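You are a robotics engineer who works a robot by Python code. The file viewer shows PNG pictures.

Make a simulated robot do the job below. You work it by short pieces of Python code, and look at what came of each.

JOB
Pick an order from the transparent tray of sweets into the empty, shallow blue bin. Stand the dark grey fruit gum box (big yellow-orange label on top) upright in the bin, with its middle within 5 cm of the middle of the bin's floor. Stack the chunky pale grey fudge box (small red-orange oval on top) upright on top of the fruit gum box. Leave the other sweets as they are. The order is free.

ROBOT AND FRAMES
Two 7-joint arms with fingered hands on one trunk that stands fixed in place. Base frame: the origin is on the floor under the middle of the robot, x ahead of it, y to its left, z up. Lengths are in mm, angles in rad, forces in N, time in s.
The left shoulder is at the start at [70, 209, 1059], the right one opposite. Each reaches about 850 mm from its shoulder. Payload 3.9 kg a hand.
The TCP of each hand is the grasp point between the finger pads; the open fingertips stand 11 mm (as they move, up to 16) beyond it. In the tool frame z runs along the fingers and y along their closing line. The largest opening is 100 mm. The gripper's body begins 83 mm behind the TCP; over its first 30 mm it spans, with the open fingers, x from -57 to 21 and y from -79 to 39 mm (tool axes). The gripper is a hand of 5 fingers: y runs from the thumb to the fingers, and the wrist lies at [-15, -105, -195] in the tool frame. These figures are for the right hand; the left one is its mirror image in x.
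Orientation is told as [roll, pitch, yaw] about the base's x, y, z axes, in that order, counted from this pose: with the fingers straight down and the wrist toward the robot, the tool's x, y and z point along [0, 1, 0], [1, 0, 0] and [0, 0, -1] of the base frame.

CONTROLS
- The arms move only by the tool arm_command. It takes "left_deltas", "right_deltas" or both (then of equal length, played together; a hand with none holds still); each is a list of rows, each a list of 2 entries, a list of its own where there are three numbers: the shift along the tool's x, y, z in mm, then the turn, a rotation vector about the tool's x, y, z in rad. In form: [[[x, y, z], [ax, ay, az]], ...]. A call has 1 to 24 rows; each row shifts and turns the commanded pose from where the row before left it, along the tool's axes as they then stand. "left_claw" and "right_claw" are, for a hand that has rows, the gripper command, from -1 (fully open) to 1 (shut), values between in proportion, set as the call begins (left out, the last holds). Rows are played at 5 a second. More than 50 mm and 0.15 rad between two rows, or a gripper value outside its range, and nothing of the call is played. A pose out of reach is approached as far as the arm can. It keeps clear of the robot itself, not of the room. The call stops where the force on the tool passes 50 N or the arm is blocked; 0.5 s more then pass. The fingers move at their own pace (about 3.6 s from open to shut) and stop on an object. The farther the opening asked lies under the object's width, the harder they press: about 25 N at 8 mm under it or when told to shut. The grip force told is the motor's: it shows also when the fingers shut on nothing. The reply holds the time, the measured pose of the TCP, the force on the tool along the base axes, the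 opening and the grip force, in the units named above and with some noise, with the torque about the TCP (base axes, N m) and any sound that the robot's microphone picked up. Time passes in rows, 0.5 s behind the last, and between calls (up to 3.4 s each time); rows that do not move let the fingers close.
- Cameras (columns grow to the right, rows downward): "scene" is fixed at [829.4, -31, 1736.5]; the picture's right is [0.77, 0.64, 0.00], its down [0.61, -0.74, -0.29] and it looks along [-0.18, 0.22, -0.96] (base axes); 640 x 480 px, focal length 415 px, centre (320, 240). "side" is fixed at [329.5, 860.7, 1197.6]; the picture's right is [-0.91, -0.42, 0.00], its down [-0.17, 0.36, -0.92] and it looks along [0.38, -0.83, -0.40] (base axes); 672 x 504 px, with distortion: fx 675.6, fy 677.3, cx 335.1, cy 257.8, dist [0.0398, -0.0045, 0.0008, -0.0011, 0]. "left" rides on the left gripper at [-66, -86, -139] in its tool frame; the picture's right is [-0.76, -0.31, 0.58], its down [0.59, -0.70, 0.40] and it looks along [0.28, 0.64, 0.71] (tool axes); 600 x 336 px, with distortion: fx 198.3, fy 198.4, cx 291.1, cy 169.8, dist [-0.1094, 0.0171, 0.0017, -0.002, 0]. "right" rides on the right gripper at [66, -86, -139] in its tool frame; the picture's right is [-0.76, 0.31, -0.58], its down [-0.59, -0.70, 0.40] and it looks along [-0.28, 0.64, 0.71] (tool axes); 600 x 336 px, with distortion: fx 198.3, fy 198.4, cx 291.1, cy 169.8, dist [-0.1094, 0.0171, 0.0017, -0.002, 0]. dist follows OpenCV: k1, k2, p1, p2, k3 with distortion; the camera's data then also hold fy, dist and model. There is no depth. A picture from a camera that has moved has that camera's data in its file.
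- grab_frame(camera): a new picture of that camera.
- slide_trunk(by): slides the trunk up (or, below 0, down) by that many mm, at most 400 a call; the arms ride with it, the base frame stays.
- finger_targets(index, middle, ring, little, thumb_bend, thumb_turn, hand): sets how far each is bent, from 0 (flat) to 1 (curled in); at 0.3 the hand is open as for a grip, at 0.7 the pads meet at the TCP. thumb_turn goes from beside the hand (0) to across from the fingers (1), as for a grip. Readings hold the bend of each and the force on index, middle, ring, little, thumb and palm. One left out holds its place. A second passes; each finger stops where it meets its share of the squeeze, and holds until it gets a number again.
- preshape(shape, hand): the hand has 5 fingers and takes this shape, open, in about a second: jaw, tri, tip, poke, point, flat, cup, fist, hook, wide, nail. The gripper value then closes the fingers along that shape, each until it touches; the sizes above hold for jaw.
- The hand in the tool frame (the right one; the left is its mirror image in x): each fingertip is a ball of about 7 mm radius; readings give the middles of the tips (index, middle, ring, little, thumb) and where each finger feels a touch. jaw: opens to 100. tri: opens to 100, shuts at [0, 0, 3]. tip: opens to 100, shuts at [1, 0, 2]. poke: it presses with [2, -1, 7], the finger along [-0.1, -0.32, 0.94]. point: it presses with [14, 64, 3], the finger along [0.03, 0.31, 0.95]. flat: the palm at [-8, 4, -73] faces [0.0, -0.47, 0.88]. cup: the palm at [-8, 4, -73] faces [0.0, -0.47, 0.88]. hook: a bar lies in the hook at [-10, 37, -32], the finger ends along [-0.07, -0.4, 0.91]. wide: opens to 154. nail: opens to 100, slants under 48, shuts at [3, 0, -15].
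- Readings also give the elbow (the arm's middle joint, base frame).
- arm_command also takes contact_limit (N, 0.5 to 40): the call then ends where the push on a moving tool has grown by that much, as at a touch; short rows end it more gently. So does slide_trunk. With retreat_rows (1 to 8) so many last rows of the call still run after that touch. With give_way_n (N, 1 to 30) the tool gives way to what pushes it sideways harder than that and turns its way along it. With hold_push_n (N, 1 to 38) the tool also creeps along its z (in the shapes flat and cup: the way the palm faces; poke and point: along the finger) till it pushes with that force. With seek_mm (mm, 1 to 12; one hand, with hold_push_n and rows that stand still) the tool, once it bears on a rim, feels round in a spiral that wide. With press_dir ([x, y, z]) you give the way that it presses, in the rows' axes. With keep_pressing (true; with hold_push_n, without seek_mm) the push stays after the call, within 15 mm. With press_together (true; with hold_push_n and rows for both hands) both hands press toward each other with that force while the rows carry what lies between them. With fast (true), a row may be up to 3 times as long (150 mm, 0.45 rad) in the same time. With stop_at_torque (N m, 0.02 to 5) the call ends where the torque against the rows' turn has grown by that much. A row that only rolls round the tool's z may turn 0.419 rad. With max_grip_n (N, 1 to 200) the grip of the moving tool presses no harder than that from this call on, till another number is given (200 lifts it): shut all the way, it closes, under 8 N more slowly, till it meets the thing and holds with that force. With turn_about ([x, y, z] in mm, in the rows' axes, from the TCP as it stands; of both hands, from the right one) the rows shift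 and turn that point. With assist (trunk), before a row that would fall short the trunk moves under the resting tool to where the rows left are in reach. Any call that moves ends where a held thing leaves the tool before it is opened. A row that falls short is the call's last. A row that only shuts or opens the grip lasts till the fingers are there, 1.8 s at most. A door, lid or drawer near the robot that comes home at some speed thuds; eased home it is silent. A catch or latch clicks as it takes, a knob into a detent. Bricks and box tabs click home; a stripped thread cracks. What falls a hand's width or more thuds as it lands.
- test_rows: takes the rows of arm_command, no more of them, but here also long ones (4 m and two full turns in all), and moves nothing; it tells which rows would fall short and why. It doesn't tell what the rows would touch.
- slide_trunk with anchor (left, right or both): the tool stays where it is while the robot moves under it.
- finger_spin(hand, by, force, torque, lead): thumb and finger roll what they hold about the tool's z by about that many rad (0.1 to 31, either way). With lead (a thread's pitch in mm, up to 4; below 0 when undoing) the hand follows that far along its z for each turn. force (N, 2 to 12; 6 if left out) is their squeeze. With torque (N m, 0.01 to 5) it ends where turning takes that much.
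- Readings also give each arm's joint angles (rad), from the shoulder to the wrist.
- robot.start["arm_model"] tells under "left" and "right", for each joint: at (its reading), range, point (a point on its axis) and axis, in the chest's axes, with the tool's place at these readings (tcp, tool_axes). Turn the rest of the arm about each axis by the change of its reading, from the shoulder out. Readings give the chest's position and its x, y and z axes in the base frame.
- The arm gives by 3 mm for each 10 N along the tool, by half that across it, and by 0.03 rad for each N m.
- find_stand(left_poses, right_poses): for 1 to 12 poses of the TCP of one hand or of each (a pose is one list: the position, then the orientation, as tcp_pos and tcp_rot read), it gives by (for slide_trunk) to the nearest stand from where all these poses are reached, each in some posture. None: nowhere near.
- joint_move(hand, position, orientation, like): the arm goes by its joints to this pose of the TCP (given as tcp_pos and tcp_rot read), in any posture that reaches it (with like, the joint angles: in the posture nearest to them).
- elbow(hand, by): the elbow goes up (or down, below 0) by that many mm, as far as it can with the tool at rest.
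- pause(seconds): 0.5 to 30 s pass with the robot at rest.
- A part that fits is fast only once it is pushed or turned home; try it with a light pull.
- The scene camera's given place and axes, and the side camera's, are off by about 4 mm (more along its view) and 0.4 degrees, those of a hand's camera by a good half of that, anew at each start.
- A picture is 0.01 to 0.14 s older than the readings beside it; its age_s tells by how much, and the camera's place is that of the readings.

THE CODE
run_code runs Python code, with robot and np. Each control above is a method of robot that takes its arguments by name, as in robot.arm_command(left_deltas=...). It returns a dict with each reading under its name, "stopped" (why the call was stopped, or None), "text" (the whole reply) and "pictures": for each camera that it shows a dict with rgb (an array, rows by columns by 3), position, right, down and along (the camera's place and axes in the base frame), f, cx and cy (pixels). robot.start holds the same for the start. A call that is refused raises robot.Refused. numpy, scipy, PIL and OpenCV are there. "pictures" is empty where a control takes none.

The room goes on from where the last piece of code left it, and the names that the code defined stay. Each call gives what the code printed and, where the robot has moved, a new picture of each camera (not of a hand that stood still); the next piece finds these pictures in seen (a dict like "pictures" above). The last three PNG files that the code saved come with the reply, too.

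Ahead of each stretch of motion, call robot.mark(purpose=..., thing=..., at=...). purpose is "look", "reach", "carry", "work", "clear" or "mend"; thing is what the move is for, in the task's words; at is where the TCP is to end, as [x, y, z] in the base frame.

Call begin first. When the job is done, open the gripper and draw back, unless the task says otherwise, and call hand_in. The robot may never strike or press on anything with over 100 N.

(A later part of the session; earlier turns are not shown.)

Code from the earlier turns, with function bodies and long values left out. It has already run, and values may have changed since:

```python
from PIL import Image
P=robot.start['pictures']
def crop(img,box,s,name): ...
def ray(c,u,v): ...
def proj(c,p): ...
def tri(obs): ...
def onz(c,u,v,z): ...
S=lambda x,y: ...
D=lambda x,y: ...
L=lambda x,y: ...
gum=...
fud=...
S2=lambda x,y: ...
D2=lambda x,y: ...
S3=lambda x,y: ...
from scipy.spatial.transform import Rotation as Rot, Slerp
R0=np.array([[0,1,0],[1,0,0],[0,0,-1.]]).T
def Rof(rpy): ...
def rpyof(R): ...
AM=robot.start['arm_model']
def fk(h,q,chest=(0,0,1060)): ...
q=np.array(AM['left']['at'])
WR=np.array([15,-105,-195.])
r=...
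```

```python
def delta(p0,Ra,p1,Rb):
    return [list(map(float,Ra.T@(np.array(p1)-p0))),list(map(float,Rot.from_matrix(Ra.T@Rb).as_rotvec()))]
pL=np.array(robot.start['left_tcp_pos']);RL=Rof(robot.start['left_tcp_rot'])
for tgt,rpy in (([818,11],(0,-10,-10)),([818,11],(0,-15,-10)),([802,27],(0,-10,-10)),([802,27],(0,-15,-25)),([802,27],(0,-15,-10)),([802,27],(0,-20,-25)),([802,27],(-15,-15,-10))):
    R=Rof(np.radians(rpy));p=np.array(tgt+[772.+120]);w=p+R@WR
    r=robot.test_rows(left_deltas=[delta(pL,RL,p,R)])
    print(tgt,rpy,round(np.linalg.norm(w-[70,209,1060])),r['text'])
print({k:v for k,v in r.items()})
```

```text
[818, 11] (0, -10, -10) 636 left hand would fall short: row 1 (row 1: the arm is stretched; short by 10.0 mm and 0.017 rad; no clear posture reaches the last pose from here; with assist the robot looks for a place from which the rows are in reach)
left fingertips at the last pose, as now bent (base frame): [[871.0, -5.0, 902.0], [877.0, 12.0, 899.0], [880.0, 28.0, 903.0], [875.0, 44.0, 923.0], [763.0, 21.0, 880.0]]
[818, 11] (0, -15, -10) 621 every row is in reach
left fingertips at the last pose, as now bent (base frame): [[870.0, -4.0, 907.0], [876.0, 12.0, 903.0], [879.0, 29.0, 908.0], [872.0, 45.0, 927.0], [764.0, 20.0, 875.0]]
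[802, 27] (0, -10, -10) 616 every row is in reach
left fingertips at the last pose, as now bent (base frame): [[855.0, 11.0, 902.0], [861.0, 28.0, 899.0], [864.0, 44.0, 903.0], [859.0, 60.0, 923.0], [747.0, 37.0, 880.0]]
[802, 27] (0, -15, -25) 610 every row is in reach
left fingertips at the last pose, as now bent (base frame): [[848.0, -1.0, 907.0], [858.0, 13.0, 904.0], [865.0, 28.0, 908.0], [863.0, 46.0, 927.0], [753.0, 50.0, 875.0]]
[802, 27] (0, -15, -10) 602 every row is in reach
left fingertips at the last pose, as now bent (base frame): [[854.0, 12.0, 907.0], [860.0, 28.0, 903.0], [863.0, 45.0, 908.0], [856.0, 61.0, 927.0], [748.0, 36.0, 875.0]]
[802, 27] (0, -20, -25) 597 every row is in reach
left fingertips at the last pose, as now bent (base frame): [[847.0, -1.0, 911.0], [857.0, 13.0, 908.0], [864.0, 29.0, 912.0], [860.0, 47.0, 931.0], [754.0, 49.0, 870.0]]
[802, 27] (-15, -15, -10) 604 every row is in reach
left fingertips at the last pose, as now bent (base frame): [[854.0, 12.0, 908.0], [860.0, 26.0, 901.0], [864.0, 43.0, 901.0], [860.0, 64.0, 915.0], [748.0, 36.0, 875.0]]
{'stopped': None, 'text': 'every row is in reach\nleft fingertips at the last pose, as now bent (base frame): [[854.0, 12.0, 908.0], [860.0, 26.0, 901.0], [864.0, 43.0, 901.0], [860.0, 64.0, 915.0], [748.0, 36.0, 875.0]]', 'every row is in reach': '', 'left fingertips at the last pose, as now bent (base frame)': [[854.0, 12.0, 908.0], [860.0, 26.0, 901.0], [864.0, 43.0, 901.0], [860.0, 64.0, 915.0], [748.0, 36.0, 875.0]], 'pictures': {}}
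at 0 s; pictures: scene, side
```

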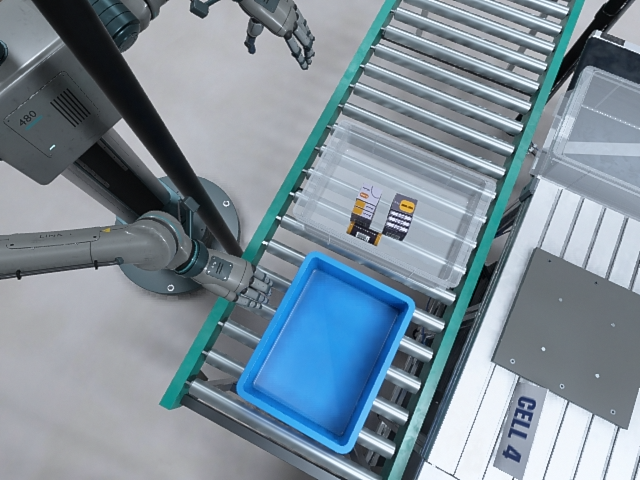

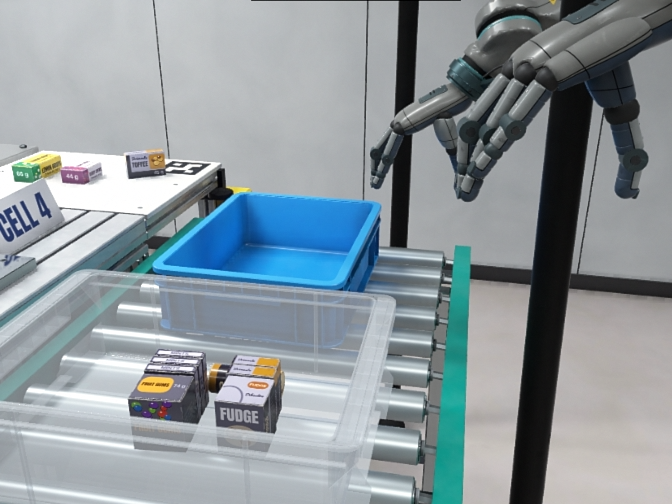

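```python
POLE=np.array([404,68.])
def ik(h,q,p,R,chest=(0,0,1060),n=30):
    q=np.array(q,float)
    for _ in range(n):
        p0,Ra,_p=fk(h,q,chest);e=np.r_[(p-p0)/300,Rot.from_matrix(R@Ra.T).as_rotvec()]
        if np.linalg.norm(e)<1e-4:break
        J=np.zeros((6,7))
        for i in range(7):
            d=q.copy();d[i]+=1e-4;p1,R1,_p=fk(h,d,chest)
            J[:,i]=np.r_[(p1-p0)/300,Rot.from_matrix(R1@Ra.T).as_rotvec()]/1e-4
        q+=J.T@np.linalg.solve(J@J.T+1e-4*np.eye(6),e)
    return q
def segd(a,b,c=POLE):
    a=a[:2];b=b[:2];t=np.clip((c-a)@(b-a)/((b-a)@(b-a)),0,1);return np.linalg.norm(a+t*(b-a)-c)
def sim(h,q,way,chest=(0,0,1060)):
    p0,Ra,_=fk(h,q,chest)
    for p,R in way:
        sl=Slerp([0,1],Rot.from_matrix([Ra,R]))
        for t in np.linspace(0,1,11)[1:]: q=ik(h,q,p0+(np.array(p)-p0)*t,sl(t).as_matrix(),chest)
        pts=fk(h,q,chest)[2]
        print(np.array(p),[round(float(x),2) for x in q],'elb',pts[3],'wr',pts[5],'d',round(np.linalg.norm(pts[5]-pts[1])),'pole',round(min(segd(pts[3],pts[5]),segd(pts[1],pts[3]))))
        p0,Ra=np.array(p,float),R
    return q
Rd=lambda *a:Rof(np.radians(a))
sim('left',AM['left']['at'],[([746,393,860],Rd(-30,-5,20)),([746,393,772],Rd(-30,-5,20)),([746,393,910],Rd(-30,-5,20)),([802,25,900],Rd(-30,-5,12)),([802,25,772],Rd(-30,-5,12)),([665,360,900],Rd(-30,-5,17)),([665,360,772],Rd(-30,-5,17))])
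sim('right',AM['right']['at'],[([540,-200,960],Rd(0,0,21.2))])
crop(P['side']['rgb'],(430,0,672,220),4,'a.png')
```

```text
[746 393 860] [1.74, 0.91, 1.08, 0.95, -0.77, -0.58, 0.4] elb [ 267.1  420.2 1078.6] wr [ 596.5  456.1 1011.5] d 584 pole 340
[746 393 772] [1.48, 0.85, 1.21, 0.82, -0.67, -0.47, 0.17] elb [ 279.8  406.3 1031. ] wr [596.5 456.1 923.5] d 598 pole 331
[746 393 910] [1.85, 0.92, 1.05, 0.96, -0.79, -0.68, 0.48] elb [ 262.3  421.6 1099.7] wr [ 596.5  456.1 1061.5] d 582 pole 342
[802  25 900] [1.82, 0.16, 0.88, 0.78, -0.98, -0.54, 1.09] elb [ 353.8  230.8 1113.5] wr [ 662.8  108.3 1051.5] d 601 pole 133
[802  25 772] [1.54, 0.07, 0.88, 0.57, -1.02, -0.36, 0.96] elb [ 358.4  207.1 1032.6] wr [662.8 108.3 923.5] d 617 pole 118
[665 360 900] [2.21, 1.16, 0.71, 1.49, -1.07, -0.53, 0.71] elb [ 190.   465.1 1121.4] wr [ 519.   430.9 1051.5] d 501 pole 362
[665 360 772] [1.83, 1.1, 0.8, 1.39, -1.01, -0.23, 0.46] elb [ 219.5  456.2 1078.2] wr [519.  430.9 923.5] d 519 pole 359
[ 540 -200  960] [2.59, 1.04, 0.67, 1.99, 1.47, 0.98, -2.95] elb [ 173.7 -448.3 1185.4] wr [ 447.3 -252.  1154.9] d 391 pole 323
at 0 s; pictures: a.png
```

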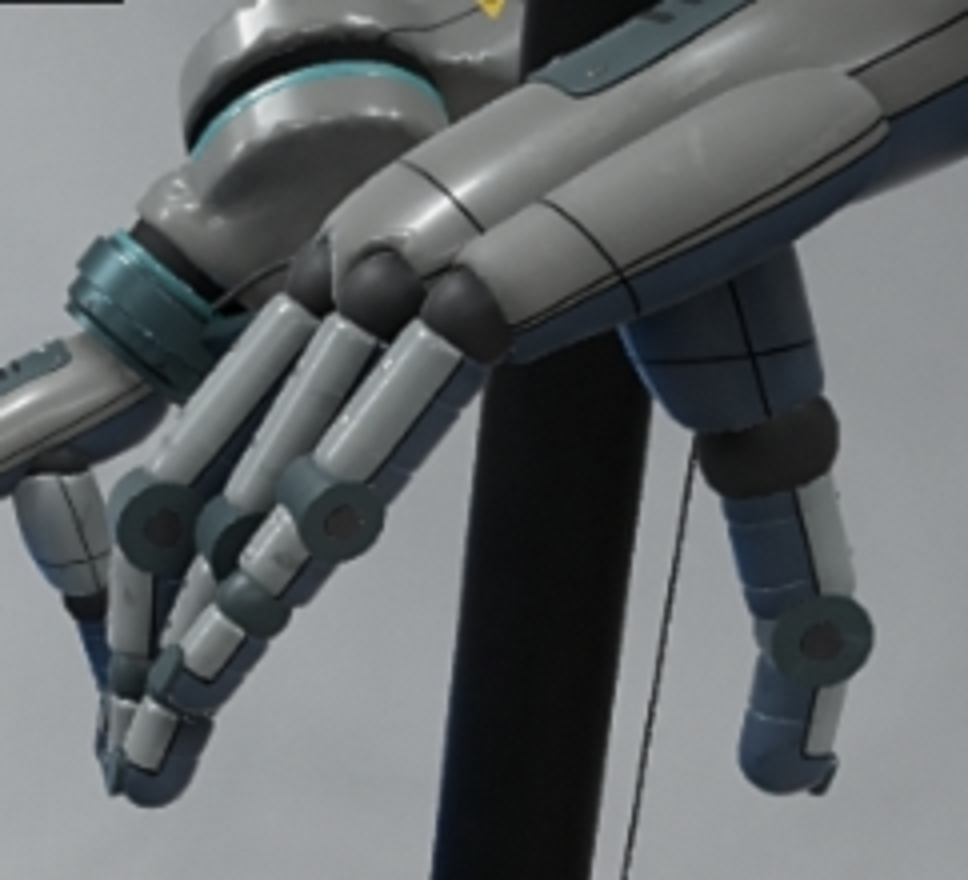

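```python
CMD={h:[np.array(robot.start[h+'_tcp_pos']),Rof(robot.start[h+'_tcp_rot'])] for h in('left','right')}
from math import comb
def ease(n,a=0.3):
    t=(np.arange(n)+.5)/n;v=np.minimum(1,np.minimum(t,1-t)/a);s=np.cumsum(v);return s/s[-1]
def poly(pts,rad):
    # polyline with rounded corners, densely sampled
    pts=[np.array(p,float) for p in pts];out=[pts[0]]
    for i in range(1,len(pts)-1):
        a,b,c=pts[i-1:i+2];r=rad[i-1] if hasattr(rad,'__len__') else rad
        la,lc=np.linalg.norm(a-b),np.linalg.norm(c-b)
        p=b+(a-b)/la*min(r,la*(.5 if i>1 else 1));q=b+(c-b)/lc*min(r,lc*(.5 if i<len(pts)-2 else 1))
        out+=[(1-t)**2*p+2*t*(1-t)*b+t*t*q for t in np.linspace(0,1,15)]
    out.append(pts[-1]);return np.array(out)
def plan(h,pts,R,n,rad=40,rr=(0,1),start=None):
    p0,Ra=start or CMD[h];c=poly([p0]+list(pts),rad);s=np.r_[0,np.cumsum(np.linalg.norm(np.diff(c,axis=0),axis=1))];s/=s[-1]
    sl=Slerp([0,1],Rot.from_matrix([Ra,R]))
    return [(np.array([np.interp(u,s,c[:,k]) for k in range(3)]),sl(np.clip((u-rr[0])/(rr[1]-rr[0]),0,1)).as_matrix()) for u in ease(n)]
def rows(h,poses):
    p0,Ra=CMD[h];o=[]
    for p,R in poses:o.append(delta(p0,Ra,p,R));p0,Ra=p,R
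    return o
def show(r,h='left'):
    print('stopped',r['stopped'],'t',r['time'],'chest',r.get('chest position'))
    for k in r:
        if k.startswith(h):print(' ',k,r[k])
    print('  cmd',CMD[h][0],np.round(rpyof(CMD[h][1]),3).tolist())
def go(left=None,right=None,**kw):
    a={}
    if left:a['left_deltas']=rows('left',left)
    if right:a['right_deltas']=rows('right',right)
    r=robot.arm_command(**a,**kw)
    for h,ps in(('left',left),('right',right)):
        if ps: CMD[h]=[np.array(r[h+'_tcp_pos']),Rof(r[h+'_tcp_rot'])] if r['stopped'] else list(ps[-1])
    return r
for yaw in (5,21,35): sim('right',AM['right']['at'],[([590,-170,950],Rd(0,0,yaw))])
RG=Rd(-30,-5,19.5)
pl=plan('left',[[680,392,960],[745.5,393,835]],RG,15,rad=120,rr=(0,.9))
pr=plan('right',[[590,-170,950]],Rd(0,0,15),15)
print(robot.test_rows(left_deltas=rows('left',pl),right_deltas=rows('right',pr))['text'])
for (p,R),rw in zip(pl,rows('left',pl)):print(p,np.linalg.norm(rw[0]).round(1),round(np.linalg.norm(rw[1]),3))
```

```text
[ 590 -170  950] [2.49, 0.75, 0.69, 1.85, 1.38, 0.95, -2.49] elb [ 223.8 -392.2 1223.1] wr [ 486.5 -194.1 1144.9] d 425 pole 275
[ 590 -170  950] [2.4, 0.86, 0.78, 1.8, 1.54, 0.9, -2.92] elb [ 223.  -412.7 1197.3] wr [ 497.2 -221.6 1144.9] d 436 pole 304
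[ 590 -170  950] [2.3, 0.91, 0.89, 1.73, 1.7, 0.93, -3.34] elb [ 227.6 -422.3 1175.8] wr [ 512.4 -242.5 1144.9] d 452 pole 329
every row is in reach
left fingertips at the last pose, as now bent (base frame): [[800.0, 406.0, 843.0], [798.0, 419.0, 831.0], [794.0, 435.0, 826.0], [782.0, 456.0, 836.0], [693.0, 372.0, 827.0]]
right fingertips at the last pose, as now bent (base frame): [[642.0, -150.0, 950.0], [648.0, -166.0, 946.0], [652.0, -182.0, 950.0], [652.0, -197.0, 971.0], [534.0, -185.0, 947.0]]
[ 395.3  369.5 1054.5] 4.6 0.006
[ 408.3  370.6 1050.1] 13.7 0.019
[ 430.   372.3 1043. ] 22.9 0.031
[ 460.3  374.7 1032.9] 32.0 0.044
[ 499.3  377.7 1020. ] 41.2 0.056
[ 538.3  380.8 1007. ] 41.2 0.056
[577.2 383.9 993.8] 41.2 0.056
[614.7 386.7 977.1] 41.2 0.056
[649.5 389.  955.3] 41.2 0.056
[680.8 390.8 928.7] 41.1 0.056
[707.9 392.1 897.7] 41.2 0.056
[725.8 392.6 871.2] 32.0 0.041
[737.  392.9 851.2] 22.9 0.0
[743.4 393.  839.1] 13.7 0.0
[745.5 393.  835. ] 4.6 0.0
at 0 s; pictures: scene, side
```

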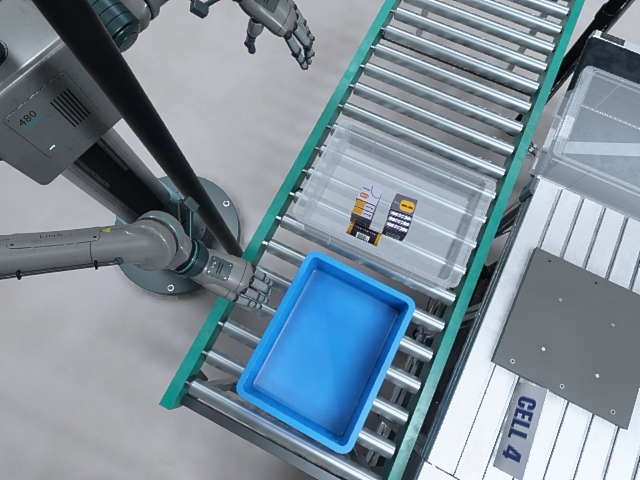

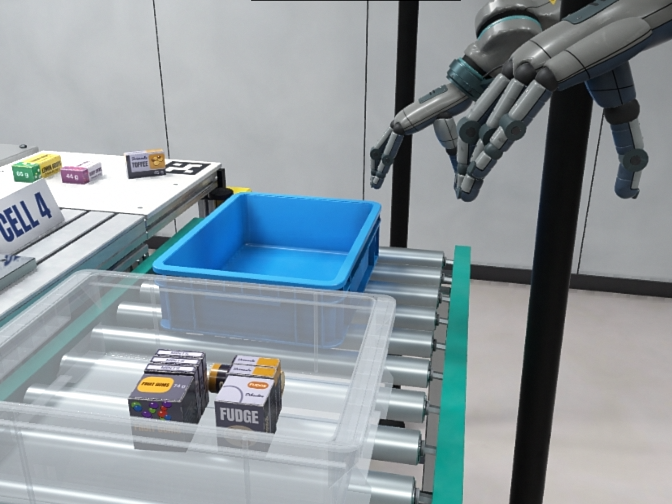

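```python
claw=lambda mm:1-2*mm/100
pr=plan('right',[[590,-175,960]],Rd(0,0,8),15)
robot.mark(purpose='reach',thing='fruit gum box',at=[745.5,393,835])
r=go(left=pl,right=pr,left_claw=claw(67),max_grip_n=12)
show(r);print(r['right_tcp_pos'])
```

```text
stopped None t 3.4 chest [0.1, 0.2, 1060.0]
  left_tcp_pos [747.6, 391.5, 834.6]
  left_tcp_rot [-0.527, -0.09, 0.337]
  left_contact_force [-0.6, 0.1, 0.0]
  left_torque [0.01, -0.01, 0.02]
  left_opening 66.7
  left_grip_force 0.1
  left_shape jaw
  left_bend [0.43, 0.43, 0.43, 0.43, 0.43, 0.99]
  left_finger forces [0.0, 0.1, 0.1, 0.0, 0.0, 0.0]
  left_fingertips [[-6.3, 41.3, 3.9], [11.6, 40.8, 4.4], [26.7, 40.6, 1.1], [42.0, 40.5, -15.1], [0.0, -41.6, 2.7]]
  left_joint angles [1.637, 0.897, 1.166, 0.902, -0.761, -0.567, 0.328]
  left_elbow [272.9, 417.8, 1057.1]
  left joints allow a turn about the tool's z of [0.524, -1.047]
  cmd [745.5 393.  835. ] [-0.524, -0.087, 0.34]
[589.0, -175.5, 958.9]
at 3 s; pictures: scene, right, left, side
```

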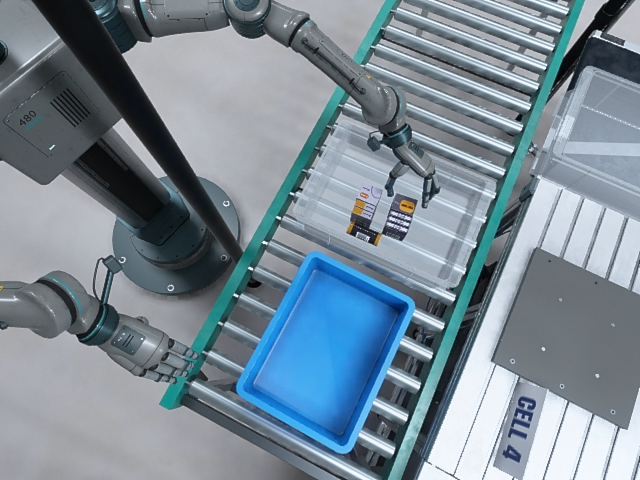

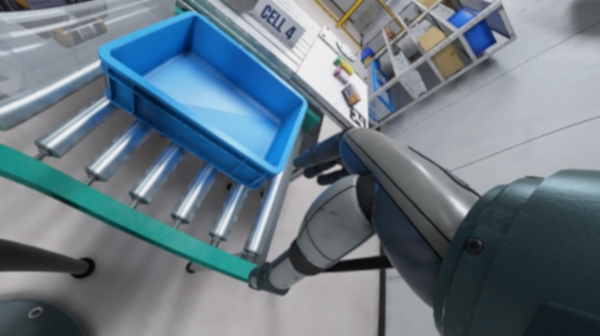

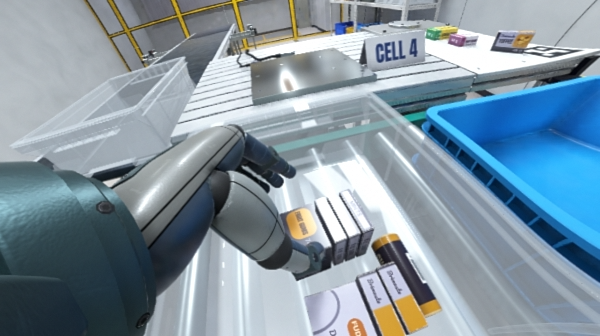

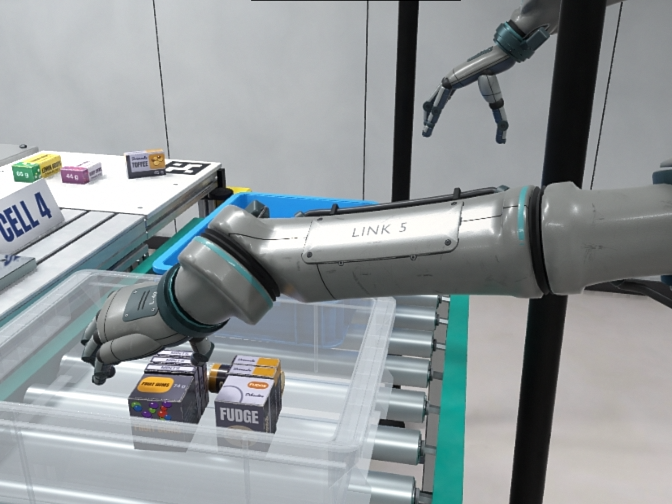

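```python
from PIL import ImageDraw
def over(c,box,s,name,pts=(),polys=()):
    im=Image.fromarray(c['rgb']).crop(box);im=im.resize((im.width*s,im.height*s),Image.BICUBIC);d=ImageDraw.Draw(im)
    f=lambda p:(proj(c,p)-box[:2])*s
    for pl_ in polys:
        q=f(pl_);d.line([tuple(x) for x in q]+[tuple(q[0])],fill=(0,255,0))
    if len(pts):
        for x,y in f(pts):d.ellipse((x-3,y-3,x+3,y+3),fill=(255,0,0))
    im.save(name)
G=np.array([tri(o)[0] for o in gum]);F=np.array([tri(o)[0] for o in fud])
def tips(r):return np.array(r['left_tcp_pos'])+np.array(r['left_fingertips'])@Rof(r['left_tcp_rot']).T
H1=dict(seen);r1=r
T=tips(r);print(T)
over(seen['left'],(230,130,450,336),5,'a.png',T,[G,F])
over(seen['side'],(70,260,310,470),5,'b.png',T,[G,F])
over(seen['scene'],(335,120,455,250),8,'c.png',T,[G,F])
```

```text
[[788.9 398.1 838.1]
 [784.2 412.6 828.7]
 [779.5 426.6 823.9]
 [771.8 446.5 830.2]
 [709.1 376.6 828.5]]
at 3 s; pictures: a.png, b.png, c.png
```

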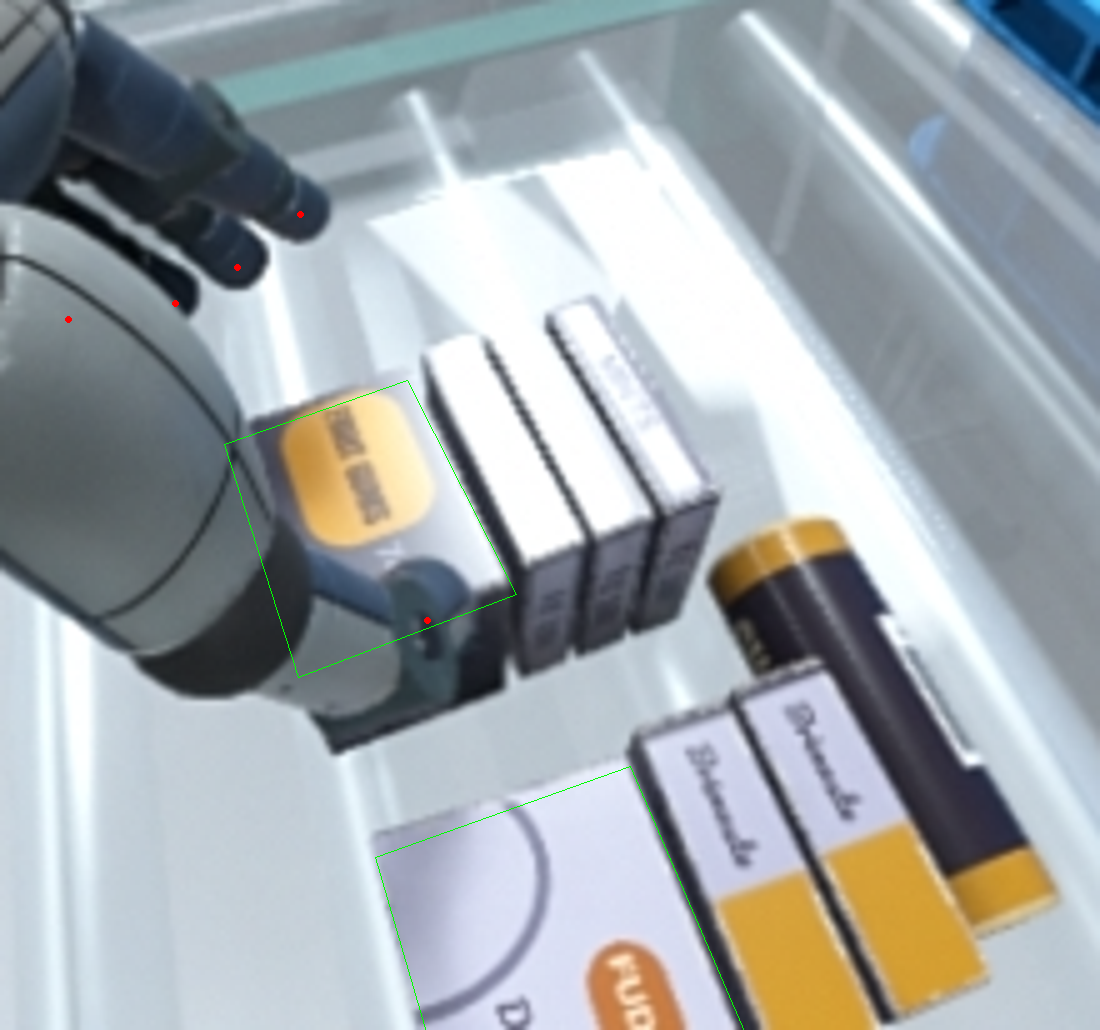

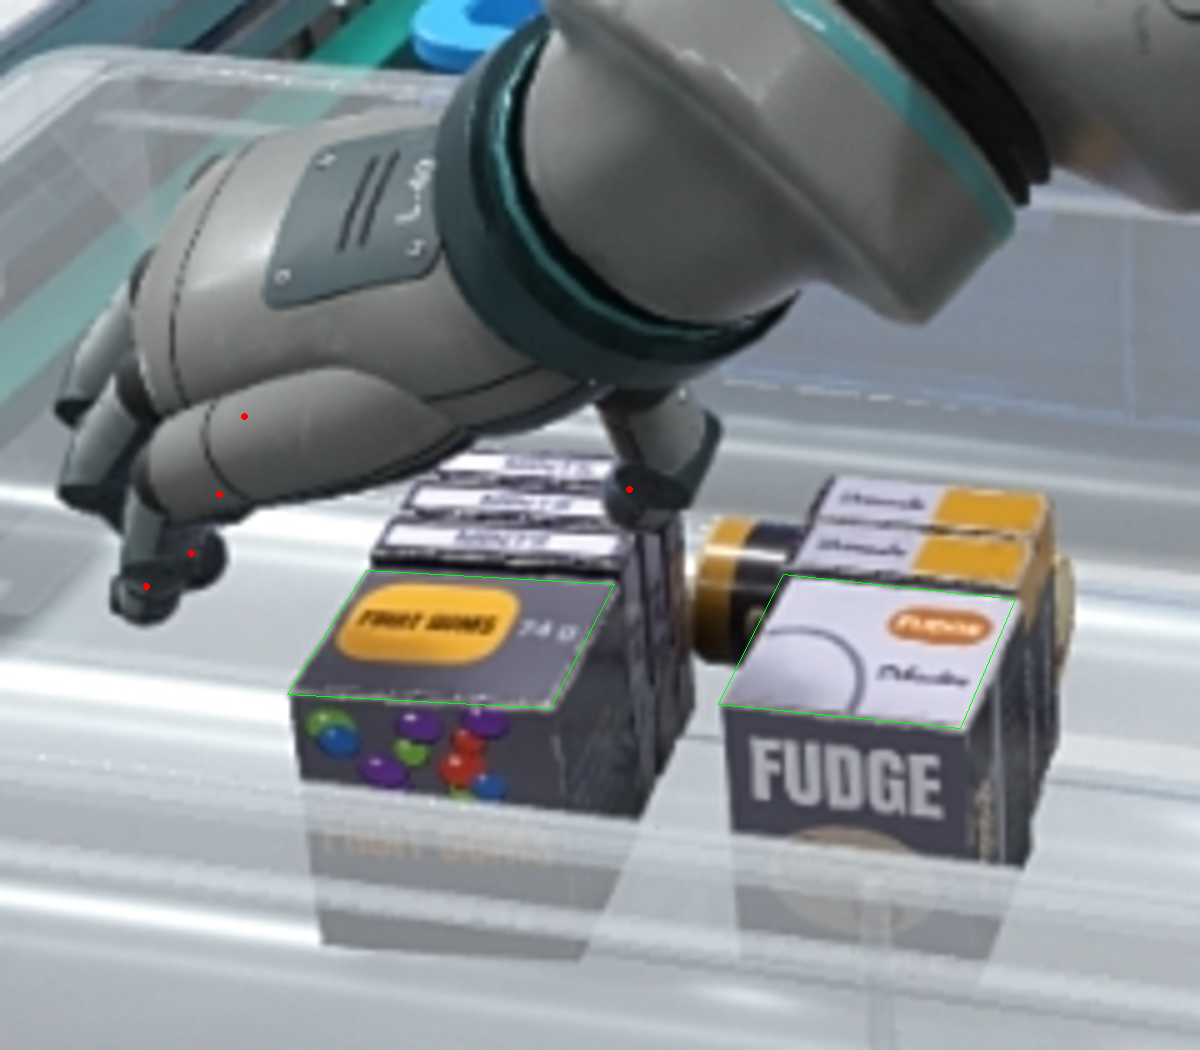

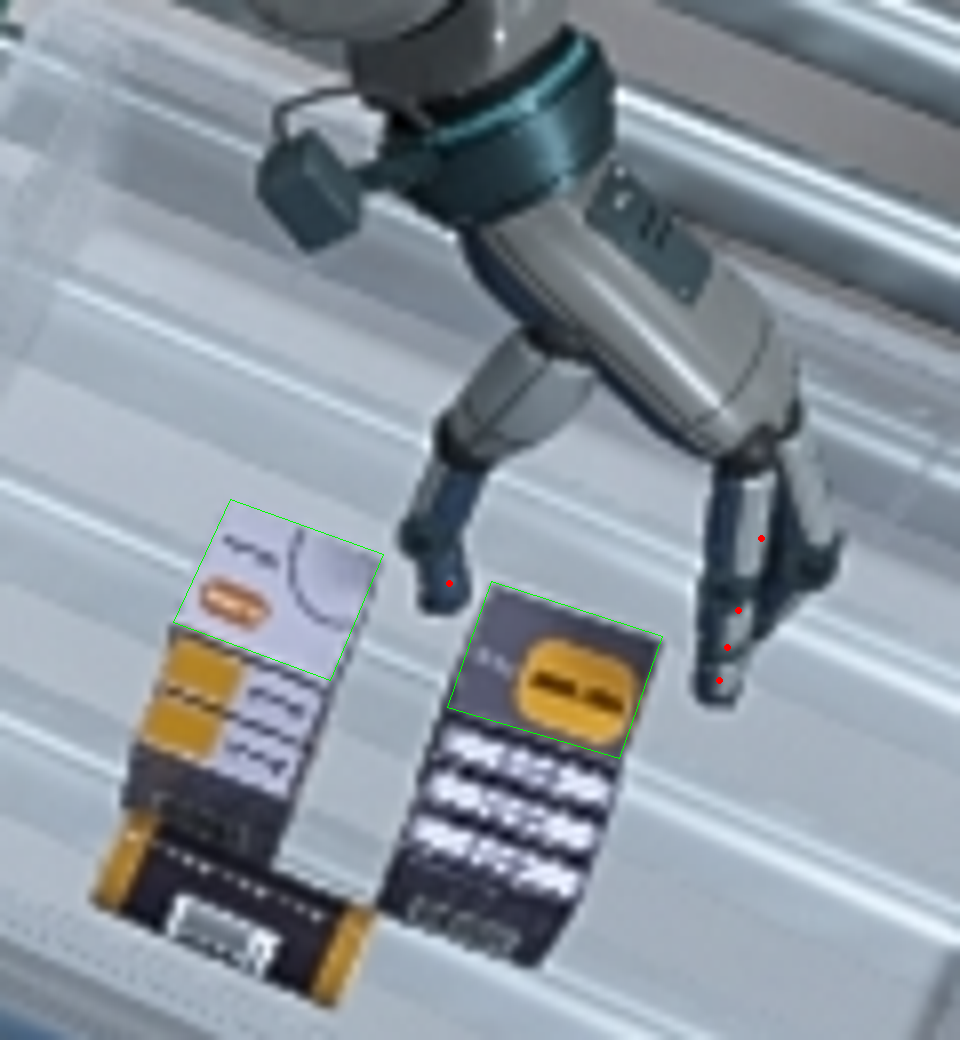

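```python
from scipy.optimize import least_squares
def corners(b):
    x,y,zt,yaw,a,bb,zb=b;u=np.array([np.cos(yaw),np.sin(yaw),0]);v=np.array([-u[1],u[0],0])
    return np.array([np.array([x,y,z])+su*a/2*u+sv*bb/2*v for z in(zt,zb) for su,sv in((1,1),(-1,1),(-1,-1),(1,-1))])
def adj(c,e):
    M=np.array([c['right'],c['down'],c['along']]).T;M2=M@Rot.from_rotvec(e[3:]).as_matrix()
    d=dict(c);d['position']=c['position']+M@e[:3];d['right'],d['down'],d['along']=M2.T;return d
L1=lambda x,y:(H1['left'],230+x/5,130+y/5)
Rr=lambda x,y:(P['right'],100+x/9,5+y/9)
OB=[]
for n,g in(('g',gum),('f',fud)):
    for i,o in enumerate(g):
        for cam,ob in zip(('scene','side','left'),o):OB.append((cam,ob,(n,i)))
OB+=[('left',L1(410,365),('g',3)),('left',L1(508,580),('g',2)),('left',L1(333,755),('g',5)),('left',L1(505,685),('g',6)),('left',L1(373,832),('f',0)),('left',L1(628,748),('f',3)),
('left',L1(298,208),('t',0)),('left',L1(233,256),('t',1)),
('side',(H1['side'],70+637/5,260+494/5),('t',4)),('side',(H1['side'],70+197/5,260+556/5),('t',2)),
('scene',(H1['scene'],335+442/8,120+591/8),('t',4)),('scene',(H1['scene'],335+717/8,120+683/8),('t',0)),
('side',D(148,712),('g',4)),('side',D(462,735),('g',5)),('side',D(935,762),('f',5)),('left',L(497,725),('f',5)),('left',L(640,632),('f',6)),
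('right',Rr(122,240),('f',1)),('right',Rr(305,400),('f',2)),('right',Rr(535,322),('f',3)),('right',Rr(140,500),('f',5)),('right',Rr(305,648),('f',6)),
('right',Rr(482,145),('g',1)),('right',Rr(668,90),('g',0)),('right',Rr(645,275),('g',2))]
cams=['scene','side','left','right']
def res(x):
    B={'g':corners(x[:7]),'f':corners(x[7:14]),'t':T+x[38:41]};E={c:x[14+6*i:20+6*i] for i,c in enumerate(cams)};o=[]
    for cam,(c,u,v),(n,i) in OB:o+=list((proj(adj(c,E[cam]),B[n][i])[0]-[u,v])/0.6)
    for c in cams:
        k=1 if c in('scene','side') else .6;o+=list(E[c][:3]/(3*k))+list(E[c][3:]/(0.006*k))
    return np.array(o+list(x[38:41]/0.7)+[(x[6]-x[13])/0.3])
x0=np.r_[746,391,791,.35,54,44,727,665,358,791,.3,51,46,727,np.zeros(27)]
so=least_squares(res,x0,loss='soft_l1',x_scale='jac');X=so.x
print(np.round(X[:7],3).tolist(),np.round(X[7:14],3).tolist(),np.sqrt((so.fun**2).mean()))
E={c:X[14+6*i:20+6*i] for i,c in enumerate(cams)}
for c in E:print(c,E[c][:3],np.degrees(E[c][3:]).round(2).tolist())
GB,FB=X[:7].copy(),X[7:14].copy()
def inbox(b,p):
    u=np.array([np.cos(b[3]),np.sin(b[3]),0]);v=np.array([-u[1],u[0],0]);return (np.array(p)-b[:3])@np.array([u,v,[0,0,1]]).T
print('tips',inbox(GB,T));print('fudge',inbox(GB,corners(FB)[:4]));print('tcp',inbox(GB,r['left_tcp_pos']))
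A=lambda k,D_=None:adj((D_ or seen)[k],E[k])
j=tri([(A('scene',H1),335+428/8,120+542/8),(A('side',H1),70+680/5,260+445/5),(A('left',H1),230+405/5,130+660/5)]);print('IP joint',inbox(GB,j[0]),j[1])
print('mints',inbox(GB,[onz(A('left',H1),230+x/5,130+y/5,GB[2]+3.5) for x,y in((420,355),(525,568),(720,492),(595,295))]))
```

```text
[746.972, 391.101, 791.567, 0.336, 55.211, 44.718, 728.5] [665.447, 359.063, 791.608, 0.277, 50.915, 46.082, 728.491] 0.6750570438082157
scene [ 0.2 -0.4 -0.3] [0.11, -0.0, 0.32]
side [-0.9 -1.3  3.1] [-0.08, -0.13, -0.15]
left [ 0.   2.4 -2.7] [0.17, 0.05, -0.08]
right [ 2.  -0.5 -0.4] [0.08, 0.02, 0.09]
tips [[ 41.9  -7.2  46.5]
 [ 42.2   8.   37.1]
 [ 42.4  22.7  32.4]
 [ 41.8  44.1  38.6]
 [-40.5  -1.2  37. ]]
fudge [[ -60.8   18.2    0. ]
 [-111.6   21.2    0. ]
 [-114.3  -24.8    0. ]
 [ -63.5  -27.8    0. ]]
tcp [ 0.7  0.2 43. ]
IP joint [-51.6   4.8  51.2] [1.5, 0.9, 1.6]
mints [[ 27.  -25.2   3.5]
 [-28.  -25.2   3.5]
 [-28.4 -67.8   3.5]
 [ 26.4 -69.5   3.5]]
at 3 s; pictures: none, as the robot has not moved
```

```python
for z in (832,840):
    inner=np.array([onz(A('side',P),x/3,170+y/3,z) for x,y in((0,697),(500,755),(990,812))]);print(z,inbox(GB,inner))
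    if z==832:i1=inner
over(A('scene',P),(300,105,510,260),6,'a.png',polys=[i1,inner])
over(A('left',H1),(100,60,400,336),4,'b.png',pts=np.r_[np.linspace(inner[0]*2-inner[1],inner[1],15),np.linspace(i1[0]*2-i1[1],i1[1],15)])
tcp=np.array([748,393.5,771])
for p in ([57,0,-75],[57,-40,-100],[57,-40,-113],[48,-70,-120],[50,-95,-135]):print(p,inbox(GB,tcp+RG@np.array(p))+[0,0,GB[2]])
over(A('side',H1),(70,220,310,400),5,'c.png',pts=[np.array(r['left_tcp_pos'])+RG@np.array(p) for p in ([57,0,-75],[57,-40,-100],[57,-40,-113],[48,-70,-120],[50,-95,-135])])
```

```text
832 [[ 113.6   93.2   40.4]
 [ -45.   107.5   40.4]
 [-189.3  119.4   40.4]]
840 [[ 105.9  103.8   48.4]
 [ -49.2  117.8   48.4]
 [-190.3  129.5   48.4]]
[57, 0, -75] [ -1.8  88.8 807.3]
[57, -40, -100] [-43.6 101.1 825.4]
[57, -40, -113] [-44.6 107.6 836.6]
[48, -70, -120] [-75.4 103.2 844.5]
[50, -95, -135] [-101.3  112.3  854.3]
at 3 s; pictures: a.png, b.png, c.png
```

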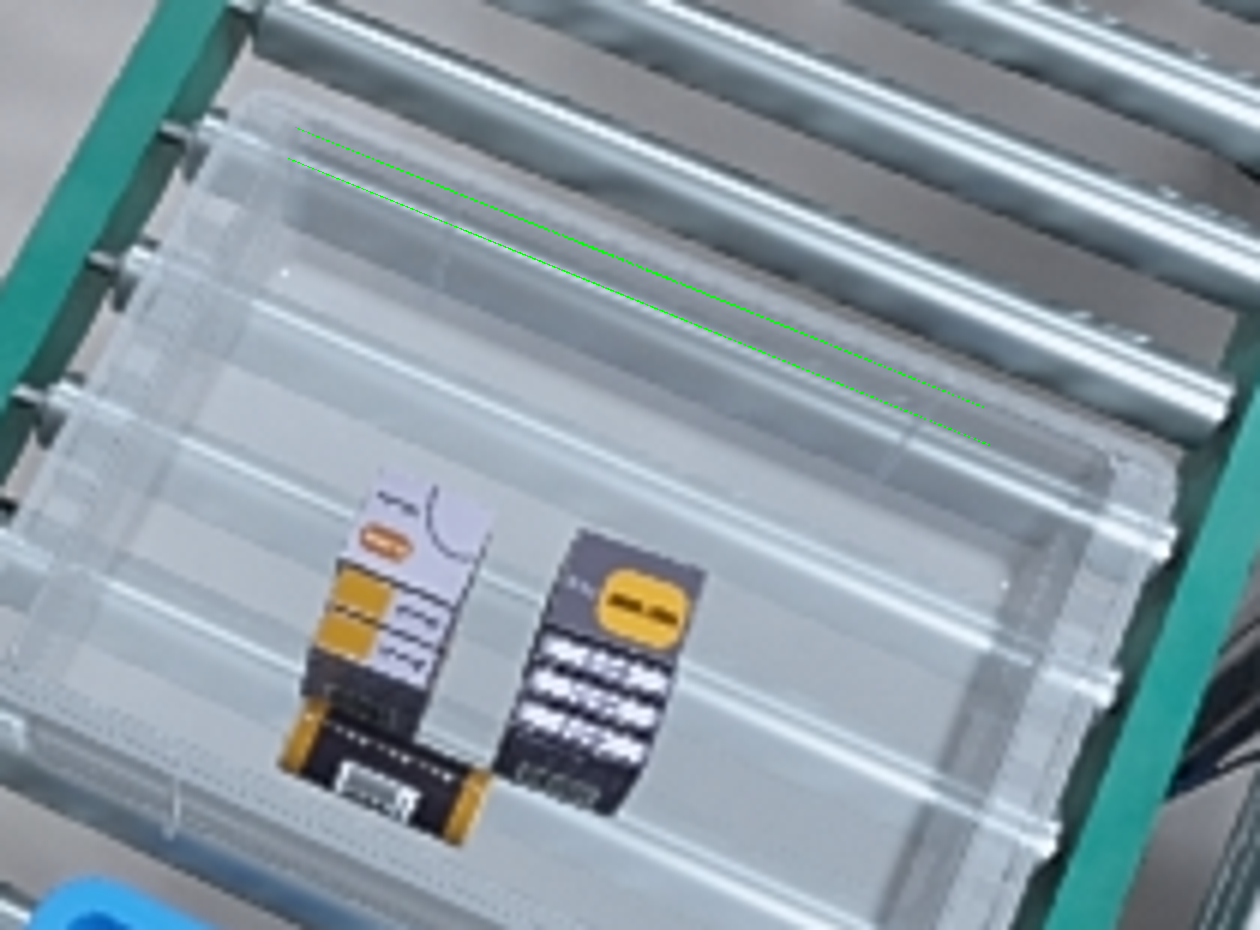

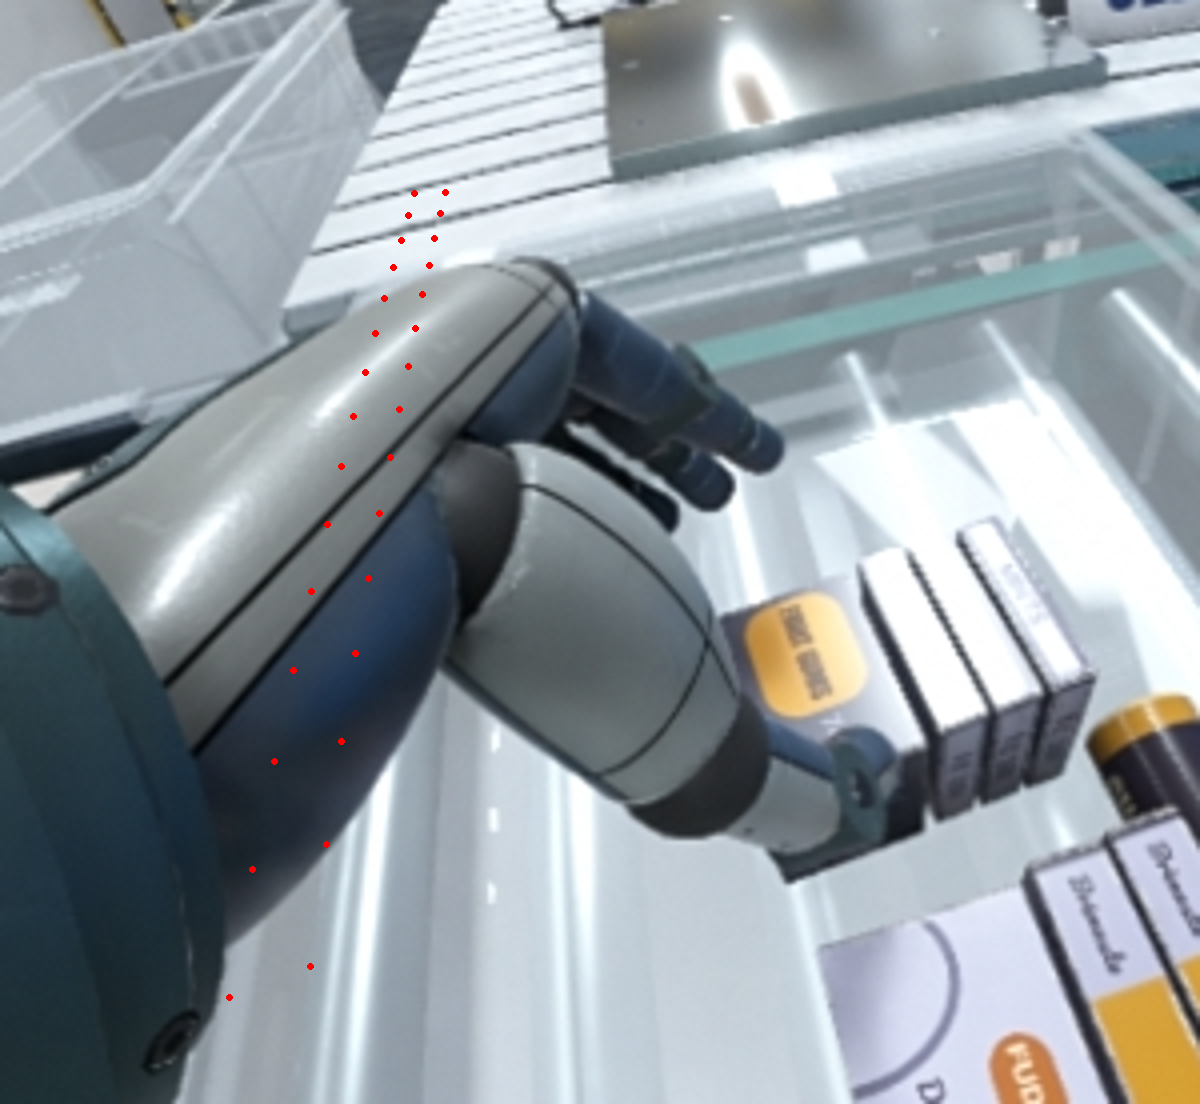

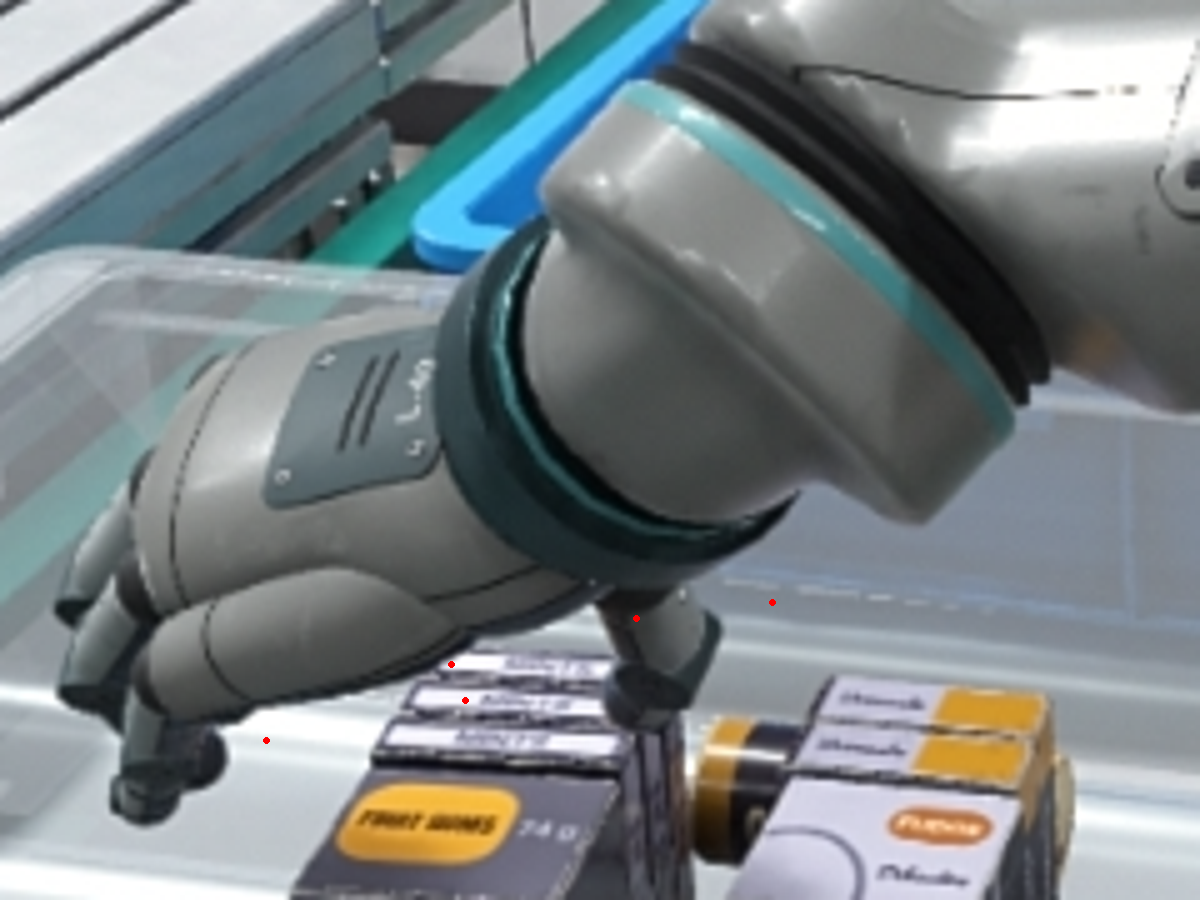

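```python
def frombox(b,q):
    u=np.array([np.cos(b[3]),np.sin(b[3]),0]);v=np.array([-u[1],u[0],0]);return b[:3]+np.array(q)@np.array([u,v,[0,0,1]])
def sync(r,h='left'):CMD[h]=[np.array(r[h+'_tcp_pos']),Rof(r[h+'_tcp_rot'])]
sync(r)
tg=frombox(GB,[2.2,1.7,-20.5])
ps=plan('left',[frombox(GB,[2.2,1.7,22]),tg],CMD['left'][1],8,rad=10)
robot.mark(purpose='reach',thing='fruit gum box',at=tg.tolist())
r=go(left=ps,contact_limit=4)
show(r);print(inbox(GB,tips(r)))
```

```text
stopped None t 6.6 chest [0.1, 0.3, 1060.0]
  left_tcp_pos [746.1, 393.9, 770.7]
  left_tcp_rot [-0.527, -0.09, 0.337]
  left_contact_force [-0.1, -0.6, 0.0]
  left_torque [-0.02, -0.02, -0.01]
  left_opening 66.9
  left_grip_force 0.1
  left_shape jaw
  left_bend [0.43, 0.43, 0.43, 0.43, 0.43, 0.99]
  left_finger forces [0.1, 0.1, 0.0, 0.1, 0.0, 0.1]
  left_fingertips [[-6.3, 41.3, 3.9], [11.6, 40.8, 4.4], [26.7, 40.6, 1.1], [42.0, 40.5, -15.1], [0.0, -41.6, 2.7]]
  left_joint angles [1.457, 0.841, 1.255, 0.787, -0.653, -0.497, 0.133]
  left_elbow [281.6, 401.9, 1028.3]
  left joints allow a turn about the tool's z of [0.349, -1.047]
  cmd [748.5 393.4 771.1] [-0.527, -0.09, 0.337]
[[ 41.3  -4.4 -17.4]
 [ 41.6  10.8 -26.8]
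 [ 41.8  25.5 -31.5]
 [ 41.1  46.9 -25.3]
 [-41.1   1.5 -26.9]]
at 7 s; pictures: scene, left, side
```

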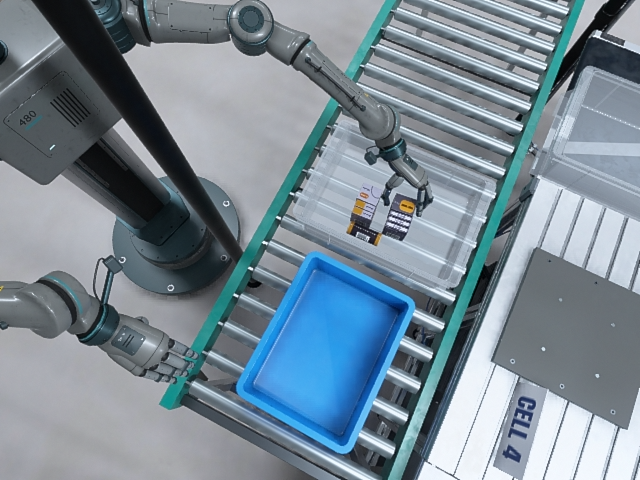

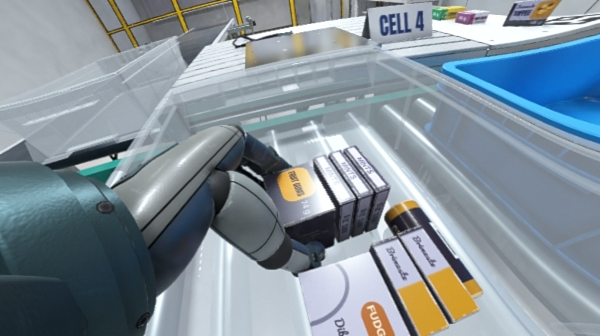

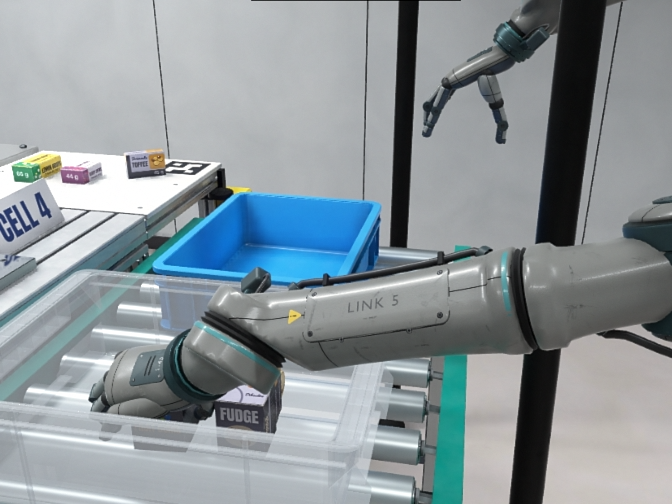

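```python
CMD['left'][0]=np.array([746.5,394.2,771.0])
H2=dict(seen)
r=robot.finger_targets(index=0.6,middle=0.6,thumb_bend=0.6,hand='left')
show(r);print(inbox(GB,tips(r)))
```

```text
stopped None t 7.7 chest [-0.2, 0.1, 1060.0]
  left_tcp_pos [747.0, 393.9, 773.2]
  left_tcp_rot [-0.527, -0.088, 0.337]
  left_contact_force [0.3, -0.1, 2.4]
  left_mean force [-0.25, -0.12, 1.16]
  left_torque [-0.04, 0.11, -0.02]
  left_opening 52.7
  left_grip_force 7.7
  left_shape fingers
  left_bend [0.48, 0.5, 0.43, 0.43, 0.42, 0.99]
  left_finger forces [5.6, 2.7, 0.0, 0.0, 8.3, 0.0]
  left_fingertips [[-7.3, 32.7, 4.2], [11.7, 31.5, 4.9], [26.7, 40.6, 1.1], [42.0, 40.5, -15.1], [-1.2, -34.4, 6.1]]
  left_touch [[-7.5, 27.7, -15.4], [11.2, 25.9, 4.8], None, None, [-0.6, -29.1, 6.1]]
  left_joint angles [1.459, 0.841, 1.253, 0.787, -0.651, -0.503, 0.134]
  left_elbow [283.2, 405.0, 1026.6]
  cmd [746.5 394.2 771. ] [-0.527, -0.09, 0.337]
[[ 33.5  -5.8 -15.5]
 [ 33.2  10.3 -25.7]
 [ 42.6  25.2 -29.1]
 [ 42.   46.6 -22.8]
 [-32.9  -1.5 -26. ]]
at 8 s; pictures: scene, left, side
```

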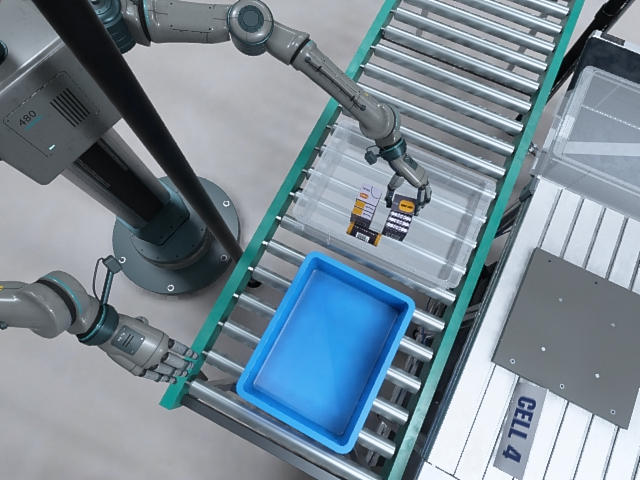

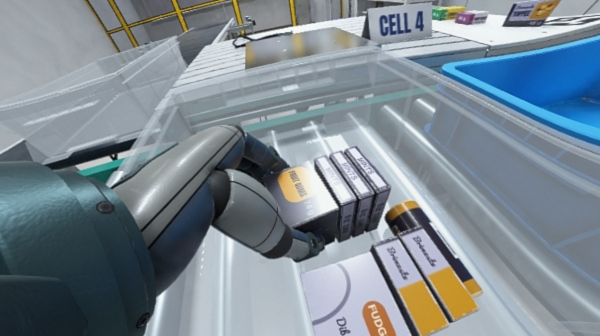

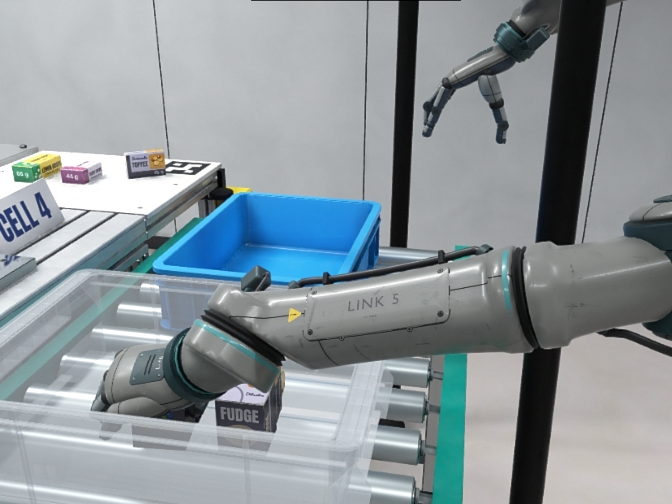

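```python
H3=dict(seen);r3=r
over(A('left',H2),(230,120,460,336),5,'a.png',polys=[corners(GB)[:4],corners(FB)[:4]])
over(A('left'),(230,120,460,336),5,'b.png',tips(r),polys=[corners(GB)[:4],corners(FB)[:4]])
```

```text
at 8 s; pictures: a.png, b.png
```

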